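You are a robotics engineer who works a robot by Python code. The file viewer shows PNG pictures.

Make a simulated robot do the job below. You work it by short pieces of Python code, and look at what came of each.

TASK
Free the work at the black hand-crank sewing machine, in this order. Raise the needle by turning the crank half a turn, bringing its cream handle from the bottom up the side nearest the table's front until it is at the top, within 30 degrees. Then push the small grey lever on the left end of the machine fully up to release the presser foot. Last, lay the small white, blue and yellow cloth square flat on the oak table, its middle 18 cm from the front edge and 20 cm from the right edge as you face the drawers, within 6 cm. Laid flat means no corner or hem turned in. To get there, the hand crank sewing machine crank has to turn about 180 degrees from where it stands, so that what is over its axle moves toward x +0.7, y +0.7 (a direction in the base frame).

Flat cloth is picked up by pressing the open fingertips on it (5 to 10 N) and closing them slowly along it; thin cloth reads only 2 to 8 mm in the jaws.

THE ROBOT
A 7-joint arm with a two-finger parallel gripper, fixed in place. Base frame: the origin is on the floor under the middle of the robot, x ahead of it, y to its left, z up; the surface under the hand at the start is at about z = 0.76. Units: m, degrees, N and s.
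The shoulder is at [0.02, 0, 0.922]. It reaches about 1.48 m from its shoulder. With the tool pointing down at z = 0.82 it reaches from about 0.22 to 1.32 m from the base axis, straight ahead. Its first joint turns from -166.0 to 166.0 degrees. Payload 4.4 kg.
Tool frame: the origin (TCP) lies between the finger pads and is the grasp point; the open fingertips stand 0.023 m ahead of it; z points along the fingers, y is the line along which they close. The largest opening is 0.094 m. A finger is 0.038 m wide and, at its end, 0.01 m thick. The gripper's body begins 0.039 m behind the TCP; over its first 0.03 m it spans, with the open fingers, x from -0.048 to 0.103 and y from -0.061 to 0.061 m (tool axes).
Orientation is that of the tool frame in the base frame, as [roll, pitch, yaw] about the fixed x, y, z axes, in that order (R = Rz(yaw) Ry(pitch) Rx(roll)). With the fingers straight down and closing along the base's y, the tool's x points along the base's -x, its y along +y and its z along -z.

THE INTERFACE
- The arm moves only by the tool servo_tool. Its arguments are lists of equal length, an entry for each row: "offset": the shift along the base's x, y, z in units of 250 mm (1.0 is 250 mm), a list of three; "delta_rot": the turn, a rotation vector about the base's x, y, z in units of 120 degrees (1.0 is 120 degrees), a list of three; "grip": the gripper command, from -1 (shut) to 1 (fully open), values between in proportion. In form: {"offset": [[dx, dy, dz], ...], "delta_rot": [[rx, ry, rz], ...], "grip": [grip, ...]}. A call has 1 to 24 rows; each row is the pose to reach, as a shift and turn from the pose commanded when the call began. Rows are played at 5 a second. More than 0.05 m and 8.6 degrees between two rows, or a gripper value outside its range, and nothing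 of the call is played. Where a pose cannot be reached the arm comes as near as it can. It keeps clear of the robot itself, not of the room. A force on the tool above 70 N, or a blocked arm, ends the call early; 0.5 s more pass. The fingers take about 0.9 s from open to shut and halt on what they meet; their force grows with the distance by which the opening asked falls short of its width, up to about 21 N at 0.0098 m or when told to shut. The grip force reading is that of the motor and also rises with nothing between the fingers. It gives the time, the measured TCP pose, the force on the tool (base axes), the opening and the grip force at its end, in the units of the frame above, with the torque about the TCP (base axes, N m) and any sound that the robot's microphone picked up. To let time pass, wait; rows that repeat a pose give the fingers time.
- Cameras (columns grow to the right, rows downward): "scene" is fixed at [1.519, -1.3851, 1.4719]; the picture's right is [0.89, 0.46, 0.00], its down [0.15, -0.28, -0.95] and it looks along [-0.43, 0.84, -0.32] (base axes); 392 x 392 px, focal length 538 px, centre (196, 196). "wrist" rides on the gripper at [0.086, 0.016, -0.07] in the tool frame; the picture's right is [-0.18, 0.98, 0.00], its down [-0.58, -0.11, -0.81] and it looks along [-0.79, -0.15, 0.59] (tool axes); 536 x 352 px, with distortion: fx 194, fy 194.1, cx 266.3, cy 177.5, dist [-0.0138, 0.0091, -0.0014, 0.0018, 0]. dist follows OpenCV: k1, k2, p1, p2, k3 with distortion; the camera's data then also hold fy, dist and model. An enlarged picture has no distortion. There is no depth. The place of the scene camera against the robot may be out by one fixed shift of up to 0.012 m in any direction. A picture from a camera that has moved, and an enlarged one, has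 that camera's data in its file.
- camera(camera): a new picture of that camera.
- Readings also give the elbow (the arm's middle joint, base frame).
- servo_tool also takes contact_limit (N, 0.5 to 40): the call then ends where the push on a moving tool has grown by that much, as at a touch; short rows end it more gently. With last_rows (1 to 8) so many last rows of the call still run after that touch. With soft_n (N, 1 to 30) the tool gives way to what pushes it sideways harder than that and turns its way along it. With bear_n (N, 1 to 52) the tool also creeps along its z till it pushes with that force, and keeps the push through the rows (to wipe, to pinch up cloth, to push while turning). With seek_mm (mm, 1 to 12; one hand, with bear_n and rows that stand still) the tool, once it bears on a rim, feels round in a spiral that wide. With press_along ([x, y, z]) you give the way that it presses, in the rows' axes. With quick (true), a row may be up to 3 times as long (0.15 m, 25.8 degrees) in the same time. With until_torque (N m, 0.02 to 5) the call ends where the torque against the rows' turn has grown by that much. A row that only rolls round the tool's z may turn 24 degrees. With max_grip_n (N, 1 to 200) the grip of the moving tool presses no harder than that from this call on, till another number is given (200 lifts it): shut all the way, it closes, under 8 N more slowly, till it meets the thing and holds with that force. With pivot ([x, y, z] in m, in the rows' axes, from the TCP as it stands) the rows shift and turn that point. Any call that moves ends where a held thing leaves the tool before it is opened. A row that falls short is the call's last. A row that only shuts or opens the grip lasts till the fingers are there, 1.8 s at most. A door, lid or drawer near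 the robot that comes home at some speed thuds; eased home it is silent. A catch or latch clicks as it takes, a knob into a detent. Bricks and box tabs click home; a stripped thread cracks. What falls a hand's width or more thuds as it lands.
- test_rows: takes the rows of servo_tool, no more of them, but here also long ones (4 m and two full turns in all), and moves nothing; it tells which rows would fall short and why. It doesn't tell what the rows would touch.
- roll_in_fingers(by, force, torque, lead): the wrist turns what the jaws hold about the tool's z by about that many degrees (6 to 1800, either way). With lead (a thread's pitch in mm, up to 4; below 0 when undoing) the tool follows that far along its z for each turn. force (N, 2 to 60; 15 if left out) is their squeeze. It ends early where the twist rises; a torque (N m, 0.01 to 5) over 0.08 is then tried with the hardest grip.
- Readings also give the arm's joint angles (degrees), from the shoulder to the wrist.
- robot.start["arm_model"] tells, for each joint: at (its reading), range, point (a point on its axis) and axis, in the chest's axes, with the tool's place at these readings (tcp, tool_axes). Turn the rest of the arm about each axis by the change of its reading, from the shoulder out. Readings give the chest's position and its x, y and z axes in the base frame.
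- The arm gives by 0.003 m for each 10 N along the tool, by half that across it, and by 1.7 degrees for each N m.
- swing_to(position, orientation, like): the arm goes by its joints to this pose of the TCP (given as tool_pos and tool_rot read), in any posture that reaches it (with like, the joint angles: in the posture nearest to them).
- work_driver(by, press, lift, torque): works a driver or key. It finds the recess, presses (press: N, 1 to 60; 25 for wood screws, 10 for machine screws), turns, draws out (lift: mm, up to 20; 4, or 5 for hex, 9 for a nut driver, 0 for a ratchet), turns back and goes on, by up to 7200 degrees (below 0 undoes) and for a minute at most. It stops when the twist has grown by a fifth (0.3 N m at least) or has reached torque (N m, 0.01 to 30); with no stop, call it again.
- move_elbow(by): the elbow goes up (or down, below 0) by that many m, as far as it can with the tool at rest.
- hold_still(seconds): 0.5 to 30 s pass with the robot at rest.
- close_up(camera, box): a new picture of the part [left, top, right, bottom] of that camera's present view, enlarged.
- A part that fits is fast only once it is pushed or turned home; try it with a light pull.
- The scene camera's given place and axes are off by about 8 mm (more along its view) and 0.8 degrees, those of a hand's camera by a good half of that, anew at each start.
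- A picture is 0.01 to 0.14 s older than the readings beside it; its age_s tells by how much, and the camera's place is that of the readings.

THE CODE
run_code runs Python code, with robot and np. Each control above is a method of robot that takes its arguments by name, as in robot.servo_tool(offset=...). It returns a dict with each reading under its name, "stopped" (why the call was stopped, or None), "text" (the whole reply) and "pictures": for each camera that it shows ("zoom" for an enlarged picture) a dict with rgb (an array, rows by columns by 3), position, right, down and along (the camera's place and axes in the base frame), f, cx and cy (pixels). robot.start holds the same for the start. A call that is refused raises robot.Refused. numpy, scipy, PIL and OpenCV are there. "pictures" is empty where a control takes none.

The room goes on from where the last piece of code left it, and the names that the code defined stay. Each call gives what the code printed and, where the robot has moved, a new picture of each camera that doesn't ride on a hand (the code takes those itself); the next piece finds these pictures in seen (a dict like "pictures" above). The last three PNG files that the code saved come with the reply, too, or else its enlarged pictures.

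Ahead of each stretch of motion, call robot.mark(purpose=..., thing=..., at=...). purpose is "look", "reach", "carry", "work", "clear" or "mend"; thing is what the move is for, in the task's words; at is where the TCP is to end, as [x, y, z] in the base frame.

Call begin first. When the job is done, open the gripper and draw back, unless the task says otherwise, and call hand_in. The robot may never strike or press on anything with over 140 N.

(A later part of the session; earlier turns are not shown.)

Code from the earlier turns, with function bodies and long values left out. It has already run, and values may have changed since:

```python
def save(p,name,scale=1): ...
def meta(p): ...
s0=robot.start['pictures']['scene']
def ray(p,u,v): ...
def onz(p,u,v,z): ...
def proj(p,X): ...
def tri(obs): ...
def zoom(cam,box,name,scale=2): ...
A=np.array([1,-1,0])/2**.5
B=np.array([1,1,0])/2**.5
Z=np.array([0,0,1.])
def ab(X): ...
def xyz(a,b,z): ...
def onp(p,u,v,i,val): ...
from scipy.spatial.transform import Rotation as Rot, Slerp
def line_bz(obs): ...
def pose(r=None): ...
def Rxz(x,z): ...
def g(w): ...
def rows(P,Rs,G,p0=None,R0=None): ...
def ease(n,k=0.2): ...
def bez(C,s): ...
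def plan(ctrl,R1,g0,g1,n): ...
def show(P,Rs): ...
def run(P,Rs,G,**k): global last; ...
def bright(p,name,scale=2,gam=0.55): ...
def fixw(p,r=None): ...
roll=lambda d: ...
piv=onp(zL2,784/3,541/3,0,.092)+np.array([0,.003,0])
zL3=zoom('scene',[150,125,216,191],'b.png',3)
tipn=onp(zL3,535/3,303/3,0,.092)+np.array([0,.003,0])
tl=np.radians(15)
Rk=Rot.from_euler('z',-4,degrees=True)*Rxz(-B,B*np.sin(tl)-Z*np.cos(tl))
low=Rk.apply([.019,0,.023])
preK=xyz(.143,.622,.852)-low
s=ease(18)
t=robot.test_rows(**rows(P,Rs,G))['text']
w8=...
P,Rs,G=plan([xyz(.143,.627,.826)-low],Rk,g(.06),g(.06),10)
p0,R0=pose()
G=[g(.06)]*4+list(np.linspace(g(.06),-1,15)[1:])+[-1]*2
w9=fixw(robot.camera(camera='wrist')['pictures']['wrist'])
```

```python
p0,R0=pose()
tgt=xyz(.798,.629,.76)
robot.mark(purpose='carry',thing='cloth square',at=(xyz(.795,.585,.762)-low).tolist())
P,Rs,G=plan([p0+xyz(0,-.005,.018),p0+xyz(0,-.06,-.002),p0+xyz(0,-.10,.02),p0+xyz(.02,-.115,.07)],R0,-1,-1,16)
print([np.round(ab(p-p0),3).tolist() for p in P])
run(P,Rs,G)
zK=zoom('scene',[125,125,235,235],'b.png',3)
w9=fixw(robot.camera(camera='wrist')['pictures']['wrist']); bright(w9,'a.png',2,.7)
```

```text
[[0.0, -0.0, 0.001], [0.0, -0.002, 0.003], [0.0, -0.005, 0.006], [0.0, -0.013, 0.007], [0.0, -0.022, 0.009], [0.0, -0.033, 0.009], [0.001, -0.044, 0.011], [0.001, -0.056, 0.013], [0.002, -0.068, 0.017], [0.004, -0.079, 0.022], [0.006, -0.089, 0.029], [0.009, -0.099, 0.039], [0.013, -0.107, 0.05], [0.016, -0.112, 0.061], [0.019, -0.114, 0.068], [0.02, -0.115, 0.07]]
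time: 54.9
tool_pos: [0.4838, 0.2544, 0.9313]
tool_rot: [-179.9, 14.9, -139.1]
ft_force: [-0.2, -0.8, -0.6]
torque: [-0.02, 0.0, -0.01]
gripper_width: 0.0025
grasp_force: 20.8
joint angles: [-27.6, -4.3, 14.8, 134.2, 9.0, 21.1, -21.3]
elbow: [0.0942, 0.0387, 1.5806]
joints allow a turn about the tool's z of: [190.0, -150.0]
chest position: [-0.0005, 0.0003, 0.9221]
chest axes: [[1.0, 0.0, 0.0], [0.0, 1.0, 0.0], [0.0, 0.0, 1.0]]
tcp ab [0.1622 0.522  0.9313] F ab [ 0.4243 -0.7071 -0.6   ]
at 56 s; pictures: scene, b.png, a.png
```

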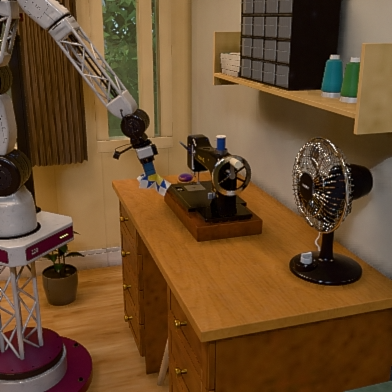

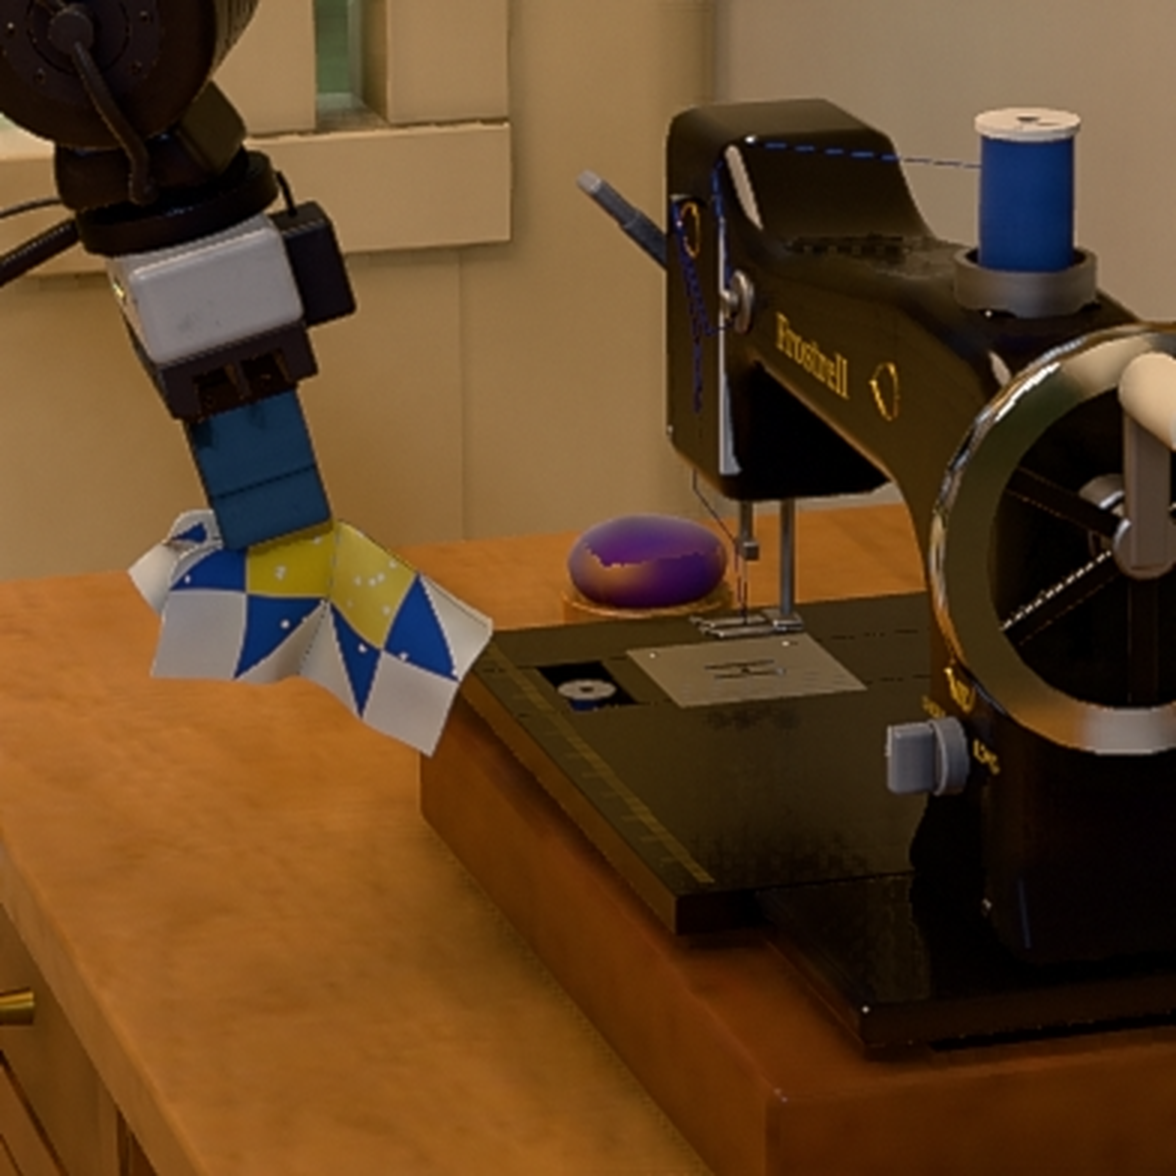

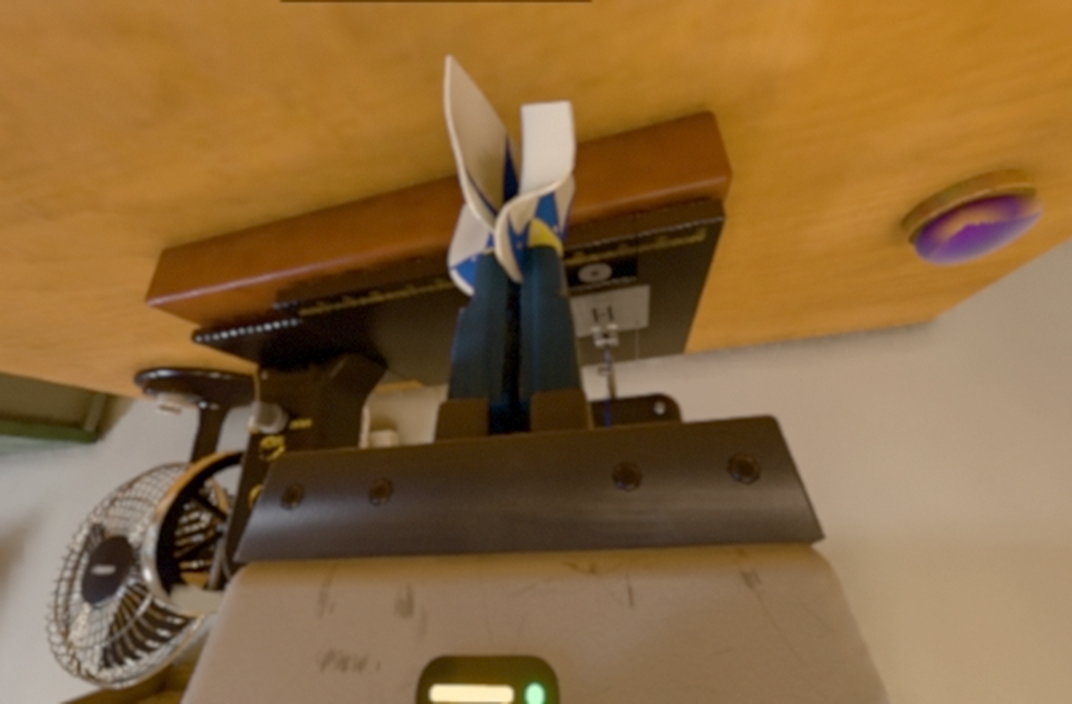

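```python
z9=fixw(zoom('wrist',[160,20,360,151],'a.png',3)); bright(z9,'a.png',3,.8)
zK9=zoom('scene',[125,150,191,216],'b.png',3)
import os,time,shutil; print(os.cpu_count())
print(ab(pose()[0]+low))
```

```text
2
[0.1613 0.5096 0.9042]
at 56 s; pictures: a.png, b.png
```

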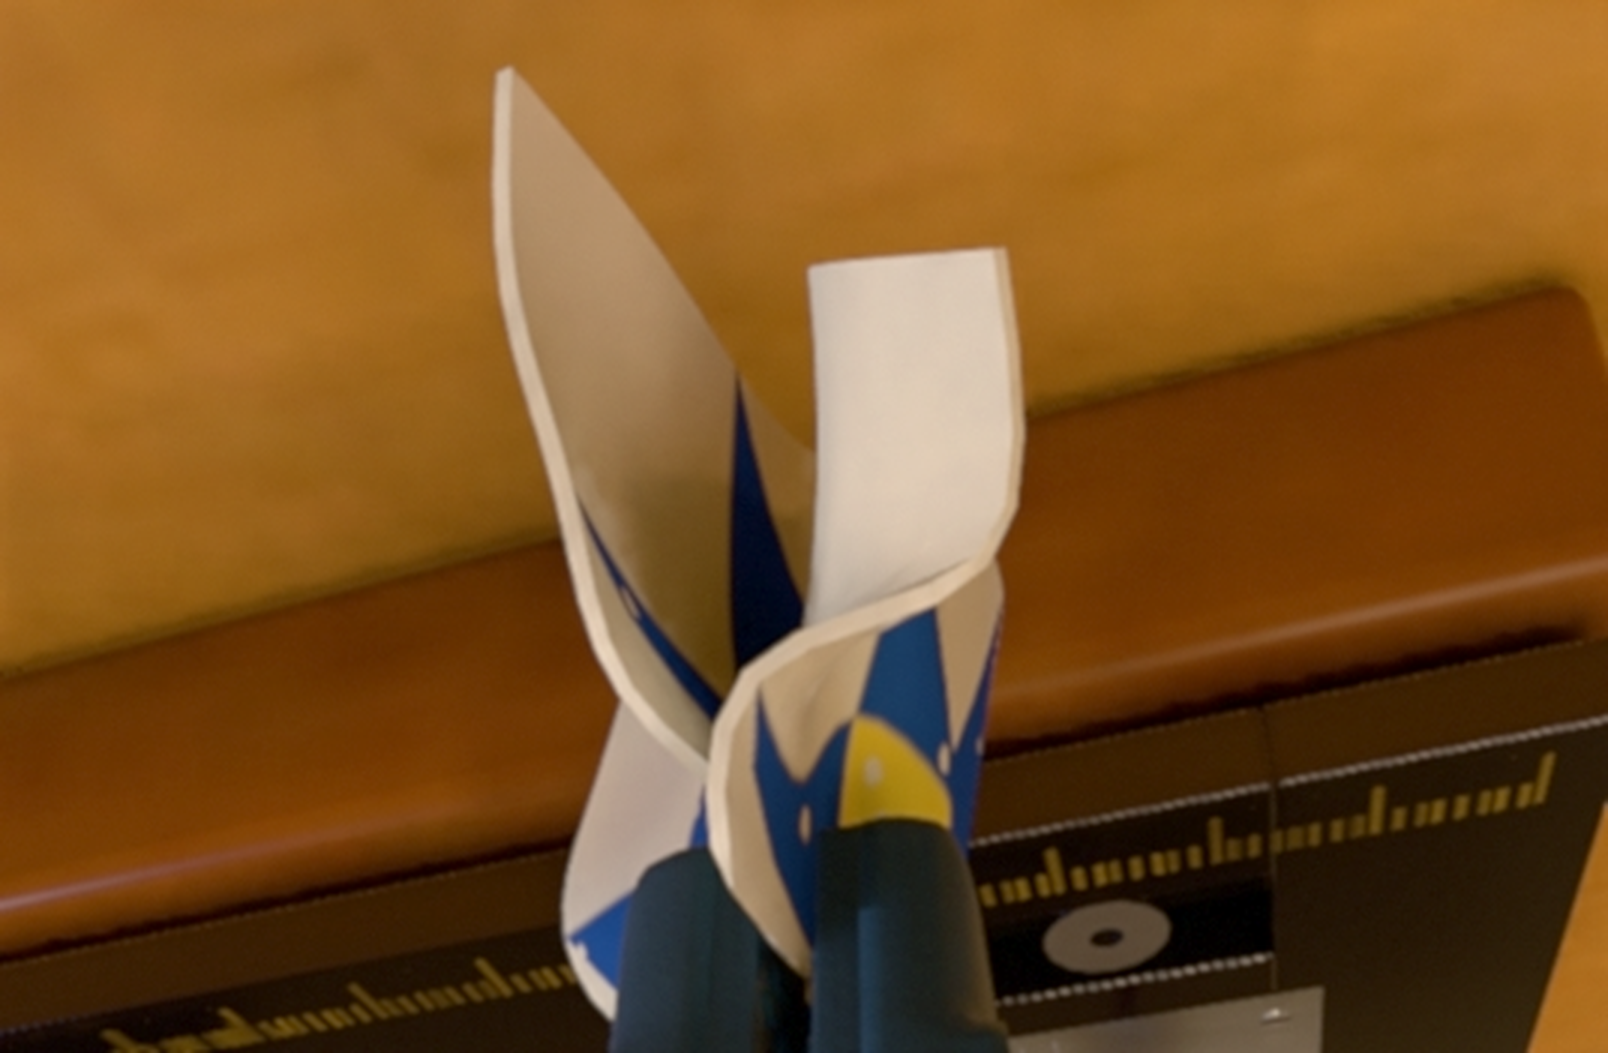

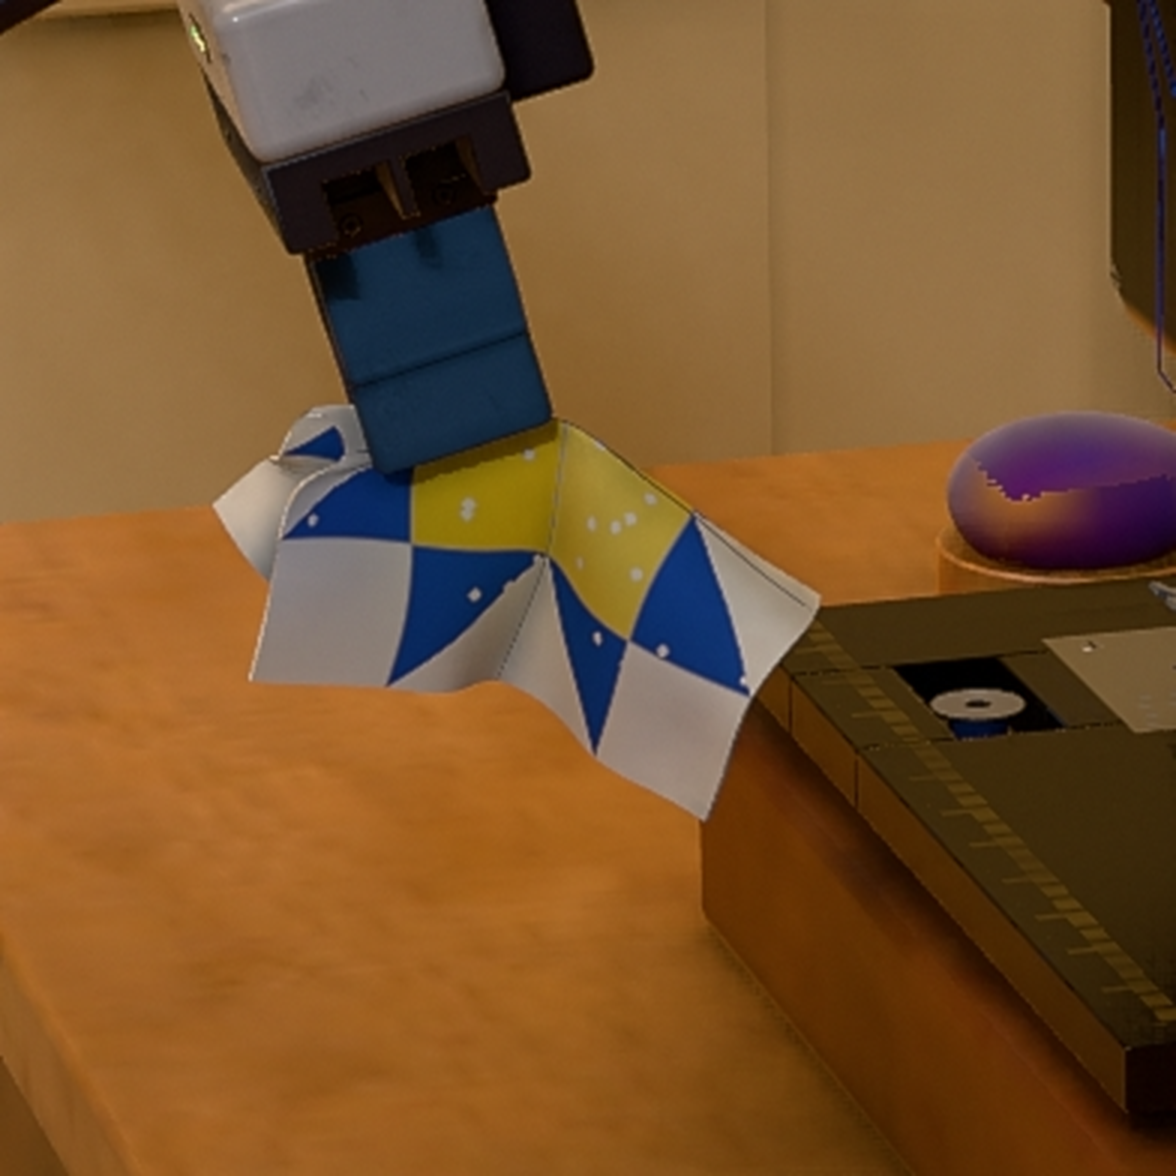

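```python
p,R=pose(); L0=p+R.apply([.019,0,.023]); Yw=Rot.from_euler('z',4,degrees=True)
def loc(X): return ab(Yw.apply(X-L0))*1000
print('finger',proj(zK9,p+R.apply([.019,-.011,.023]))*3,proj(zK9,p+R.apply([-.019,-.011,.023]))*3)
def fixs(z):
    z=dict(z); z['position']=np.array(z['position'])+0.0025*np.array(z['right']); return z
zk=fixs(zK9)
for n,(a_,b_) in dict(FR=((505,68),(251,680)),FLa=((1000,250),(214,507)),FLb=((1018,500),(214,507)),Rtri=((738,372),(388,685)),Ftri=((582,505),(282,540)),BRtri=((570,938),(748,694)),Bmid=((700,1045),(820,598)),Ltri=((757,697),(283,455))).items():
    X,e=tri([(z9,a_[0]/3,a_[1]/3),(zk,b_[0]/3,b_[1]/3)]); print(n,loc(X),e)
for uv in ((1000,250),(810,268),(1018,500),(620,705),(812,450)):
    o,d=ray(z9,uv[0]/3,uv[1]/3); print(uv,[np.round(loc(o+d*s)).tolist() for s in (.1,.12,.14,.16,.18,.2,.22)])
for uv in ((707,820),(820,598),(500,677),(214,507)):
    print(uv,[np.round(loc(xyz(*onp(zk,uv[0]/3,uv[1]/3,0,a)))).tolist() for a in (.14,.16,.18,.2)])
```

```text
finger [389.7231 477.3763] [562.8033 420.621 ]
FR [ 12.1835 -29.1261 -42.3931] [0.0011, 0.0011]
FLa [-18.1882 -31.3374 -13.2989] [0.0008, 0.0008]
FLb [-17.0768 -27.051   -8.7492] [0.0053, 0.0053]
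Rtri [  3.9486   0.6898 -48.6995] [0.0014, 0.0014]
Ftri [  9.4222 -20.7663 -13.1107] [0.0006, 0.0006]
BRtri [ 43.8983  70.2876 -44.1469] [0.0018, 0.0018]
Bmid [ 30.3927  86.8358 -31.8363] [0.0053, 0.0053]
Ltri [ -1.0371 -18.4097   2.2069] [0.0005, 0.0005]
(1000, 250) [[-18.0, -33.0, -13.0], [-18.0, -21.0, -29.0], [-18.0, -9.0, -45.0], [-19.0, 2.0, -62.0], [-19.0, 14.0, -78.0], [-19.0, 26.0, -94.0], [-19.0, 37.0, -110.0]]
(810, 268) [[-8.0, -34.0, -13.0], [-6.0, -22.0, -29.0], [-4.0, -11.0, -46.0], [-2.0, 1.0, -62.0], [-0.0, 12.0, -78.0], [1.0, 24.0, -94.0], [3.0, 35.0, -111.0]]
(1018, 500) [[-18.0, -23.0, -5.0], [-18.0, -10.0, -20.0], [-18.0, 4.0, -35.0], [-18.0, 17.0, -49.0], [-18.0, 31.0, -64.0], [-18.0, 45.0, -79.0], [-18.0, 58.0, -93.0]]
(620, 705) [[7.0, -20.0, 2.0], [12.0, -6.0, -11.0], [17.0, 8.0, -24.0], [22.0, 22.0, -38.0], [27.0, 36.0, -51.0], [31.0, 51.0, -64.0], [36.0, 65.0, -77.0]]
(812, 450) [[-6.0, -27.0, -8.0], [-4.0, -14.0, -23.0], [-2.0, -1.0, -38.0], [0.0, 11.0, -53.0], [2.0, 24.0, -68.0], [4.0, 37.0, -84.0], [7.0, 50.0, -99.0]]
(707, 820) [[-27.0, 75.0, -94.0], [-6.0, 71.0, -87.0], [14.0, 68.0, -80.0], [34.0, 64.0, -73.0]]
(820, 598) [[-28.0, 101.0, -46.0], [-8.0, 97.0, -39.0], [12.0, 93.0, -33.0], [33.0, 89.0, -27.0]]
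(500, 677) [[-24.0, 30.0, -57.0], [-3.0, 27.0, -50.0], [17.0, 24.0, -44.0], [37.0, 20.0, -37.0]]
(214, 507) [[-19.0, -31.0, -13.0], [1.0, -33.0, -7.0], [21.0, -36.0, -1.0], [41.0, -38.0, 5.0]]
at 56 s; pictures: none, as the robot has not moved
```

```python
src=r'''
import numpy as np, scipy.sparse as sp, pickle, sys, copy
from scipy.spatial import cKDTree
from scipy.spatial.transform import Rotation as Rot
class C:
    def __init__(s,lg,N=14,shear=.2,mu=.5,seed=0,off=0.):
        s.N=N;s.mu=mu;h=.13/(N-1);s.h=h
        u,v=np.meshgrid(np.arange(N),np.arange(N),indexing='ij');I=u*N+v
        s.X0=np.c_[u.ravel()*h-.065+off,v.ravel()*h-.02,np.zeros(N*N)]
        s.X=s.X0.copy();s.X[:,2]=.002*np.exp(-(s.X[:,0]/.015)**2)+np.random.RandomState(seed).rand(N*N)*3e-4
        s.V=np.zeros_like(s.X)
        E=[(I[:-1],I[1:],1),(I[:,:-1],I[:,1:],1),(I[:-1,:-1],I[1:,1:],shear)]
        i=np.concatenate([e[0].ravel() for e in E]);j=np.concatenate([e[1].ravel() for e in E])
        s.k=np.concatenate([np.full(e[0].size,e[2]*1.) for e in E])*3e6;m=len(i)
        s.D=sp.csr_matrix((np.r_[np.ones(m),-np.ones(m)],(np.r_[np.arange(m),np.arange(m)],np.r_[j,i])),shape=(m,N*N));s.DT=s.D.T.tocsr()
        s.l0=np.linalg.norm(s.D@s.X0,axis=1)
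        d1=sp.diags([-1.,1.],[0,1],shape=(N-1,N));d2=sp.diags([1.,-2.,1.],[0,1,2],shape=(N-2,N));e=sp.eye(N)
        a,b,c=sp.kron(d2,e),sp.kron(e,d2),sp.kron(d1,d1)
        s.K=((a.T@a+b.T@b+2*c.T@c)*9.81*lg**3/h**4).tocsr()
        s.S=sp.vstack([sp.eye(N*N),sp.kron(abs(d1),abs(d1))/4]).tocsr();s.ST=s.S.T.tocsr();s.Q0=s.S@s.X0
        s.p=np.array([0,0,.0005]);s.rv=np.array([15.,0,0]);s.w=.06;s.pin=np.array([],int);s.ground=None
    def R(s,rv=None): return Rot.from_euler('xyz',s.rv if rv is None else rv,degrees=True).as_matrix()
    def setpin(s,idx):
        s.pin=np.array(idx,int);q=(s.X[s.pin]-s.p)@s.R();s.sg=np.sign(q[:,0]);q[:,0]-=s.sg*s.w/2;s.q=q
    def under(s):
        q=(s.X-s.p)@s.R();return np.where((abs(abs(q[:,0])-s.w/2-.005)<.0065)&(q[:,1]>-.004)&(q[:,1]<.009))[0]
    def go(s,T,p=None,rv=None,w=None):
        dt=2e-4;n=int(T/dt);p0,r0,w0=s.p.copy(),s.rv.copy(),s.w
        p=p0 if p is None else np.array(p,float);rv=r0 if rv is None else np.array(rv,float);w=w0 if w is None else w
        F_=(np.arange(n)+1)/n;F_=F_*F_*(3-2*F_);Rs=s.R(r0+(rv-r0)*F_[:,None]);X,V=s.X,s.V
        for it in range(n):
            f=F_[it];s.p=p0+(p-p0)*f;s.w=w0+(w-w0)*f;R=Rs[it]
            d=s.D@X;l=np.sqrt((d*d).sum(1));d/=l[:,None]
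            F=-(s.DT@(d*(s.k*(l-s.l0+1e-4*((s.D@V)*d).sum(1)))[:,None]))-s.K@(X+1e-3*V)-6*V;F[:,2]-=9.81
            Q=s.S@X
            if it%20==0:
                pr=cKDTree(Q).query_pairs(.009,output_type='ndarray');pr=pr[np.linalg.norm(s.Q0[pr[:,0]]-s.Q0[pr[:,1]],axis=1)>.016]
            if len(pr):
                e=Q[pr[:,0]]-Q[pr[:,1]];le=np.sqrt((e*e).sum(1));e*=(np.maximum(0,.0058-le)*1e5/le)[:,None]
                G=np.stack([np.bincount(pr[:,0],e[:,k],len(Q))-np.bincount(pr[:,1],e[:,k],len(Q)) for k in range(3)],1);F+=s.ST@G
            Y=X+dt*(V+dt*F)
            q=(Y-s.p)@R;ax=abs(q[:,0]);pen=np.stack([ax-s.w/2,s.w/2+.011-ax,q[:,1],.038-q[:,1],q[:,2]],1);m=np.where(pen.min(1)>0)[0]
            if len(m):
                k=pen[m].argmin(1);nn=np.array([[-1,0,0],[1,0,0],[0,-1,0],[0,1,0],[0,0,-1.]])[k];nn[:,0]*=np.sign(q[m,0]);Y[m]+=(nn*np.minimum(pen[m,k],1e-4)[:,None])@R.T
            if s.ground is None: m=np.where(Y[:,2]<0)[0];dp=-Y[m,2];nn=np.tile([0,0,1.],(len(m),1))
            else: m,dp,nn=s.ground(Y)
            if len(m):
                Y[m]+=nn*dp[:,None];t=Y[m]-X[m];t-=nn*(t*nn).sum(1)[:,None];lt=np.sqrt((t*t).sum(1))+1e-15;Y[m]-=t*np.minimum(1,s.mu*dp/lt)[:,None]
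            if len(s.pin):
                q=s.q.copy();q[:,0]+=s.sg*s.w/2;Y[s.pin]=q@R.T+s.p
            V=(Y-X)/dt;X=Y
        s.X,s.V,s.rv=X,V,rv;return s
def hang(lg,**k):
    c=C(lg,**k);c.setpin(c.under());c.go(.8,w=.005);c.X1=c.X.copy()
    q=(c.X-c.p)@c.R();c.setpin(np.where((abs(q[:,0])<.0045)&(q[:,1]>-.003)&(q[:,1]<.039)&(q[:,2]>-.001))[0])
    c.go(.8,p=[0,0,.12]);c.go(.4);return c
def draw(Xs,name,sc=1500):
    from PIL import Image,ImageDraw
    W=260;im=Image.new('RGB',(W*len(Xs),W*3),'white');D=ImageDraw.Draw(im)
    for k,(lab,X) in enumerate(Xs):
        N=int(len(X)**.5+.5);G=(X-X.mean(0)).reshape(N,N,3);D.text((k*W+4,2),lab,fill='black')
        Qd=np.stack([G[:-1,:-1],G[1:,:-1],G[1:,1:],G[:-1,1:]],2).reshape(-1,4,3);n=np.cross(Qd[:,2]-Qd[:,0],Qd[:,3]-Qd[:,1])
        for r,(a,b,d) in enumerate((((1,0,0),(0,1,0),(0,0,1)),((0,1,0),(0,0,1),(1,0,0)),((1,0,0),(0,0,1),(0,-1,0)))):
            for i in np.argsort(Qd.mean(1)@d):
                D.polygon([(k*W+W/2+sc*(p@a),r*W+W/2-sc*(p@b)) for p in Qd[i]],fill='gold' if n[i]@d>0 else 'skyblue',outline='gray')
    im.save(name)
'''
open('clothmodel.py','w').write(src)
import sys; sys.path.insert(0,'.')
import clothmodel as cm
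t=time.time(); H={}; Xs=[]
for lg in (.011,.016,.022):
    H[lg]=cm.hang(lg,shear=1.,off=.002); Xs+=[(f'pinch {lg}',H[lg].X1),(f'hang {lg}',H[lg].X)]
    c=H[lg]; print(lg,time.time()-t,np.round((c.X-c.p)[[0,13,-14,-1,97]]*1000).tolist())
cm.draw(Xs,'m.png')
```

```text
0.011 1.7248430252075195 [[-5.0, -26.0, -25.0], [-29.0, 67.0, -59.0], [-0.0, -23.0, -36.0], [-1.0, 63.0, -79.0], [-36.0, 85.0, -22.0]]
0.016 3.4369781017303467 [[-10.0, -24.0, -27.0], [-45.0, 75.0, -58.0], [-6.0, -23.0, -36.0], [-5.0, 76.0, -73.0], [-29.0, 101.0, -16.0]]
0.022 5.179015636444092 [[-15.0, -28.0, -20.0], [-35.0, 77.0, -74.0], [43.0, 3.0, 12.0], [29.0, -10.0, -113.0], [7.0, 48.0, -89.0]]
at 56 s; pictures: m.png
```

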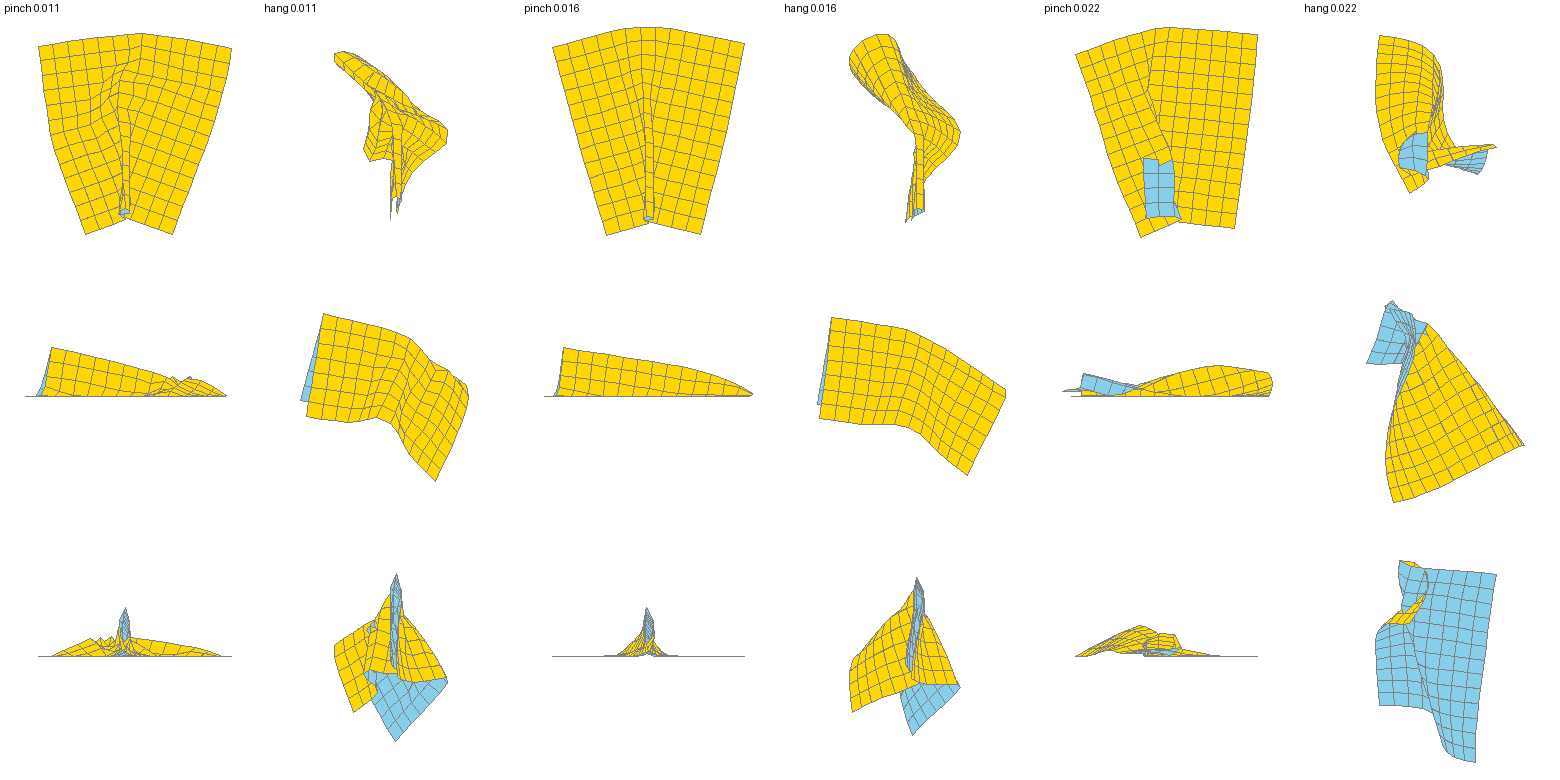

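```python
import copy
def table_corner(y0):
    # table top z<=0 inside the wedge y<=y0-|x| (corner points to +y)
    def gr(Y):
        pen=np.stack([-Y[:,2],(y0-Y[:,1]-Y[:,0])/2**.5,(y0-Y[:,1]+Y[:,0])/2**.5,Y[:,2]+.03],1)
        m=np.where(pen.min(1)>0)[0];k=pen[m].argmin(1)
        return m,pen[m,k],np.array([[0,0,1],[.7071,.7071,0],[-.7071,.7071,0],[0,0,-1.]])[k]
    return gr
def rel(c):
    c.Xd=c.X.copy()
    q=(c.X-c.p)@c.R(); m=np.where((abs(q[:,0])<c.w/2+.012)&(q[:,1]>-.004)&(q[:,1]<.012)&(c.X[:,2]<c.p[2]+.004))[0]
    c.setpin(m); c.go(.5,w=.06); c.setpin([]); c.go(.5,p=c.p+[0,0,.08]); return c
def flat(c):
    N=c.N;G=c.X.reshape(N,N,3);n=np.cross(G[1:,1:]-G[:-1,:-1],G[:-1,1:]-G[1:,:-1])
    return round(float(n[...,2].sum()/2/.0169),2)
S={}
S['down']=lambda c:c.go(1.2,p=[0,0,.004])
S['drag-y']=lambda c:c.go(1.5,p=[0,-.15,.004])
S['drag-x']=lambda c:c.go(1.2,p=[-.1,0,.004])
S['drag+x']=lambda c:c.go(1.2,p=[.1,0,.004])
S['pitch']=lambda c:c.go(.6,p=[0,0,.14],rv=[-45,0,0]).go(1.2,p=[0,-.12,.03]).go(.6,p=[0,-.16,.004],rv=[0,0,0])
t=time.time()
for lg in (.011,.016):
    Xs=[]
    for n,f in S.items():
        c=rel(f(copy.deepcopy(H[lg]))); print(lg,n,flat(c),round(time.time()-t)); Xs+=[(n,c.X)]
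    c=copy.deepcopy(H[lg]).go(.6,p=[0,0,.16],rv=[-60,0,0]).go(.5); Xs+=[('pitched',c.X)]
    cm.draw(Xs,f'm{lg}.png')
```

```text
0.011 down 0.56 2
0.011 drag-y 0.51 4
0.011 drag-x 0.83 6
0.011 drag+x 0.32 8
0.011 pitch 0.86 11
0.016 down 0.87 14
0.016 drag-y 1.0 17
0.016 drag-x 0.66 19
0.016 drag+x 0.55 21
0.016 pitch 0.83 24
at 56 s; pictures: m0.011.png, m0.016.png
```

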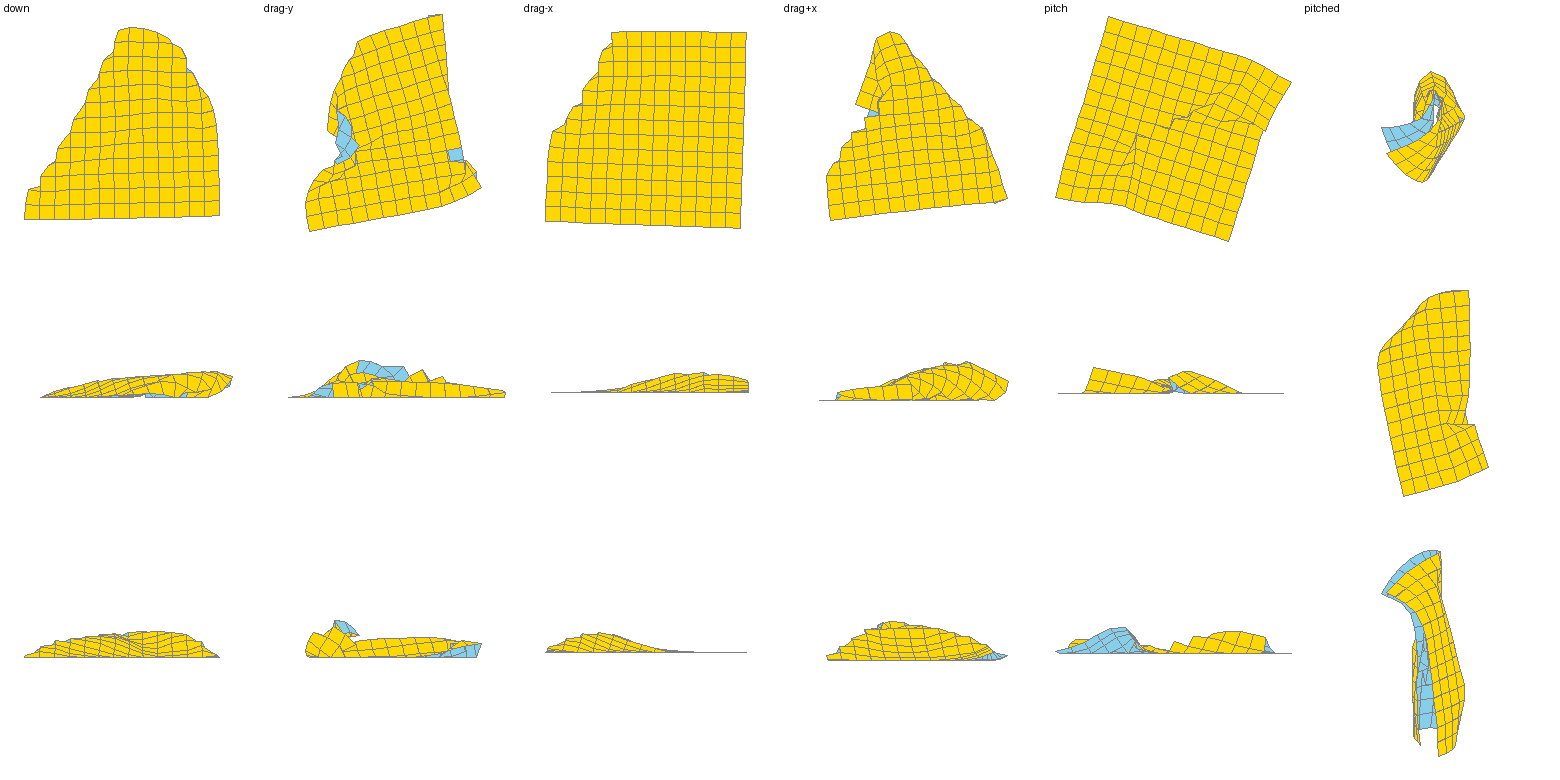

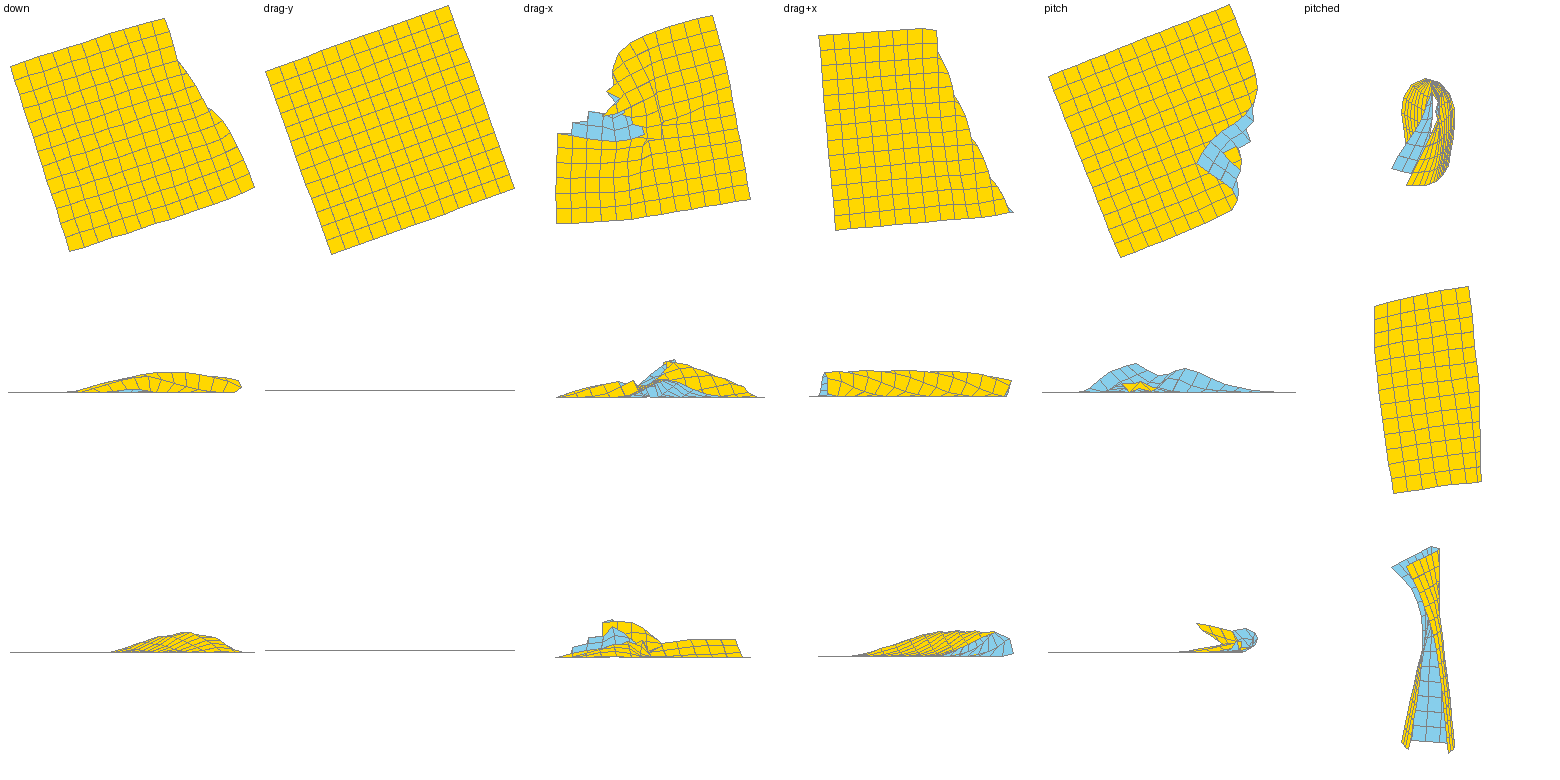

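```python
ENS=[]
t=time.time()
for lg,mu,off,sh,seed in ((.011,.5,.002,1.,0),(.016,.5,.002,1.,0),(.013,.7,.001,.5,1),(.014,.35,-.002,.3,2),(.018,.6,0,1.,3),(.012,.4,0,.2,4)):
    c=cm.hang(lg,shear=sh,off=off,mu=mu,seed=seed); ENS.append(c); c.side=np.sign(c.X[97,0]-c.p[0]); print(np.round((c.X-c.p)[[0,13,-14,-1,97]]*1000).tolist())
cm.draw([(str(i),c.X) for i,c in enumerate(ENS)],'m0.png')
def wedge(c,h=.008):
    x0=-(c.X[0,0]+c.X[-14,0])/2*0.5
    c.ground=table_corner(-.04); c.go(.8,p=[x0,0,h]).go(2.,p=[x0,-.2,h]); c.ground=None; return c.go(.3,p=[x0,-.22,.003])
Xs=[]
for c in ENS:
    c=rel(wedge(copy.deepcopy(c))); print('wedge',flat(c),round(time.time()-t)); Xs.append(('wedge',c.X))
cm.draw(Xs,'m1.png')
Xs=[]
for c in ENS:
    c=copy.deepcopy(c); c.go(1.2,p=[0,-.12,.006]).go(.8,p=[.07*c.side,-.17,.006]).go(1.,p=[-.05*c.side,-.24,.004])
    c=rel(c); print('slalom',flat(c),round(time.time()-t)); Xs.append(('slalom',c.X))
cm.draw(Xs,'m2.png')
```

```text
[[-5.0, -26.0, -25.0], [-29.0, 67.0, -59.0], [-0.0, -23.0, -36.0], [-1.0, 63.0, -79.0], [-36.0, 85.0, -22.0]]
[[-10.0, -24.0, -27.0], [-45.0, 75.0, -58.0], [-6.0, -23.0, -36.0], [-5.0, 76.0, -73.0], [-29.0, 101.0, -16.0]]
[[-36.0, -19.0, -10.0], [-5.0, 26.0, -66.0], [34.0, -18.0, 17.0], [18.0, 71.0, -70.0], [-14.0, 74.0, -40.0]]
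[[4.0, -25.0, -35.0], [-2.0, 56.0, -81.0], [9.0, -24.0, -26.0], [46.0, 37.0, -70.0], [39.0, 74.0, -41.0]]
[[-11.0, -23.0, -28.0], [-50.0, 81.0, -50.0], [-6.0, -20.0, -38.0], [-1.0, 88.0, -65.0], [-28.0, 104.0, -7.0]]
[[-5.0, -17.0, -50.0], [6.0, 55.0, -86.0], [2.0, -18.0, -38.0], [28.0, 27.0, -77.0], [47.0, 59.0, -42.0]]
wedge 0.73 15
wedge 0.71 19
wedge 0.35 23
wedge 0.34 27
wedge -0.05 31
wedge 0.37 35
slalom 0.37 39
slalom 0.22 43
slalom 0.44 47
slalom 0.77 51
slalom 0.67 55
slalom 0.51 58
at 56 s; pictures: m0.png, m1.png, m2.png
```

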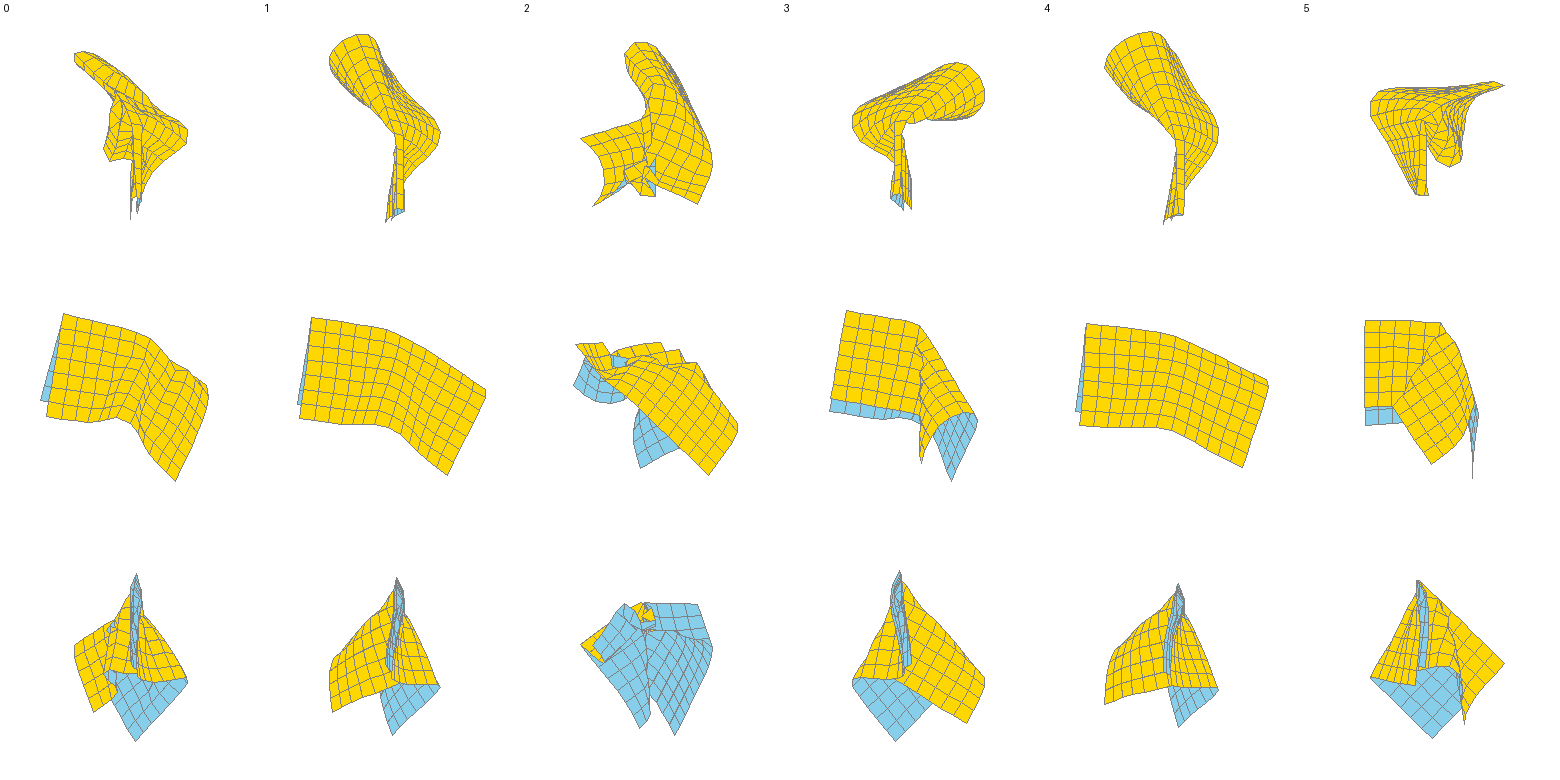

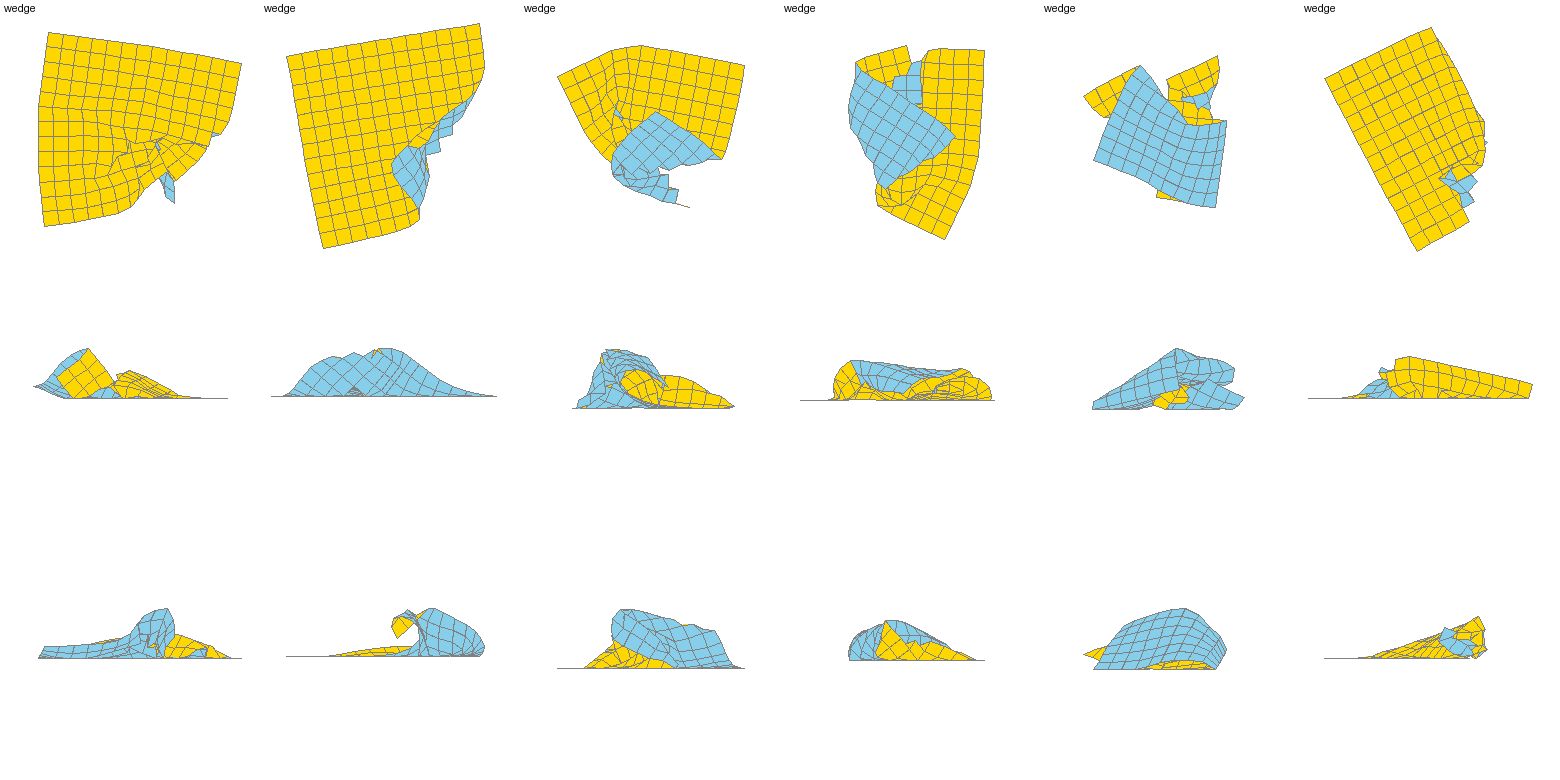

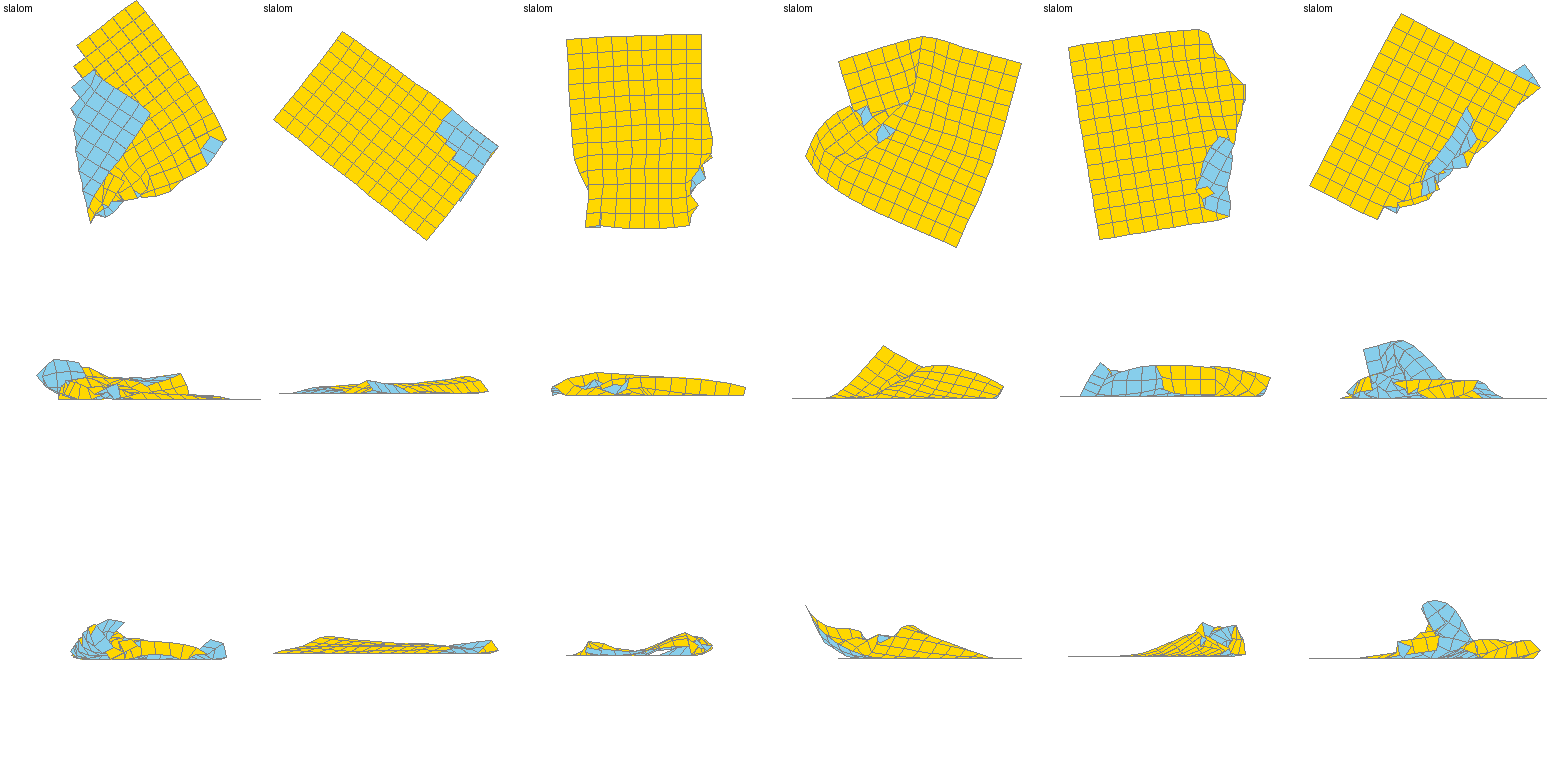

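```python
Rp=Rxz(-A,A*np.sin(tl)-Z*np.cos(tl)); lowp=Rp.apply([.019,0,.023])
over=xyz(.825,.635,.862)-lowp
robot.mark(purpose='carry',thing='cloth square',at=(xyz(.755,.635,.763)-lowp).tolist())
P,Rs,G=plan([xyz(.45,.50,.96),xyz(.72,.52,.95),over],Rp,-1,-1,24); show(P[3::4],Rs[3::4])
t=robot.test_rows(**rows(P,Rs,G))['text']; print(t)
if 'every row' in t:
    run(P,Rs,G)
    u,v=proj(s0,over+xyz(.03,0,-.06)); u=int(u);v=int(v); print(u,v)
    zP=zoom('scene',[u-36,v-36,u+36,v+36],'b.png',3)
    zQ=fixw(zoom('wrist',[140,10,380,168],'a.png',3)); bright(zQ,'a.png',3,.8)
```

```text
tcp [0.2366 0.5172 0.9379] wrist [0.2272 0.4727 1.1089] cam [0.1979 0.4082 0.9798]
tcp [0.4062 0.5148 0.9462] wrist [0.3837 0.4751 1.1172] cam [0.3363 0.4225 0.9881]
tcp [0.5637 0.5271 0.9438] wrist [0.5301 0.4961 1.1148] cam [0.4688 0.4607 0.9856]
tcp [0.699  0.5573 0.9297] wrist [0.6575 0.538  1.1007] cam [0.5883 0.5232 0.9715]
tcp [0.8035 0.6072 0.9038] wrist [0.7581 0.6013 1.0748] cam [0.6877 0.6082 0.9456]
tcp [0.8374 0.635  0.8891] wrist [0.7916 0.635  1.0601] cam [0.7227 0.651  0.9309]
every row is in reach
time: 60.7
tool_pos: [1.0423, -0.1431, 0.8882]
tool_rot: [179.7, 15.1, 135.1]
ft_force: [-0.8, -0.2, 0.1]
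torque: [0.01, 0.02, 0.03]
gripper_width: 0.0025
grasp_force: 21.0
joint angles: [6.5, 35.3, 10.0, 82.2, -13.8, 41.1, 47.9]
elbow: [0.4866, -0.0524, 1.4027]
joints allow a turn about the tool's z of: [120.0, -220.0]
chest position: [-0.0005, 0.0003, 0.9221]
chest axes: [[1.0, 0.0, 0.0], [0.0, 1.0, 0.0], [0.0, 0.0, 1.0]]
tcp ab [0.8382 0.6358 0.8882] F ab [-0.4243 -0.7071  0.1   ]
252 270
at 61 s; pictures: scene, b.png, a.png
```

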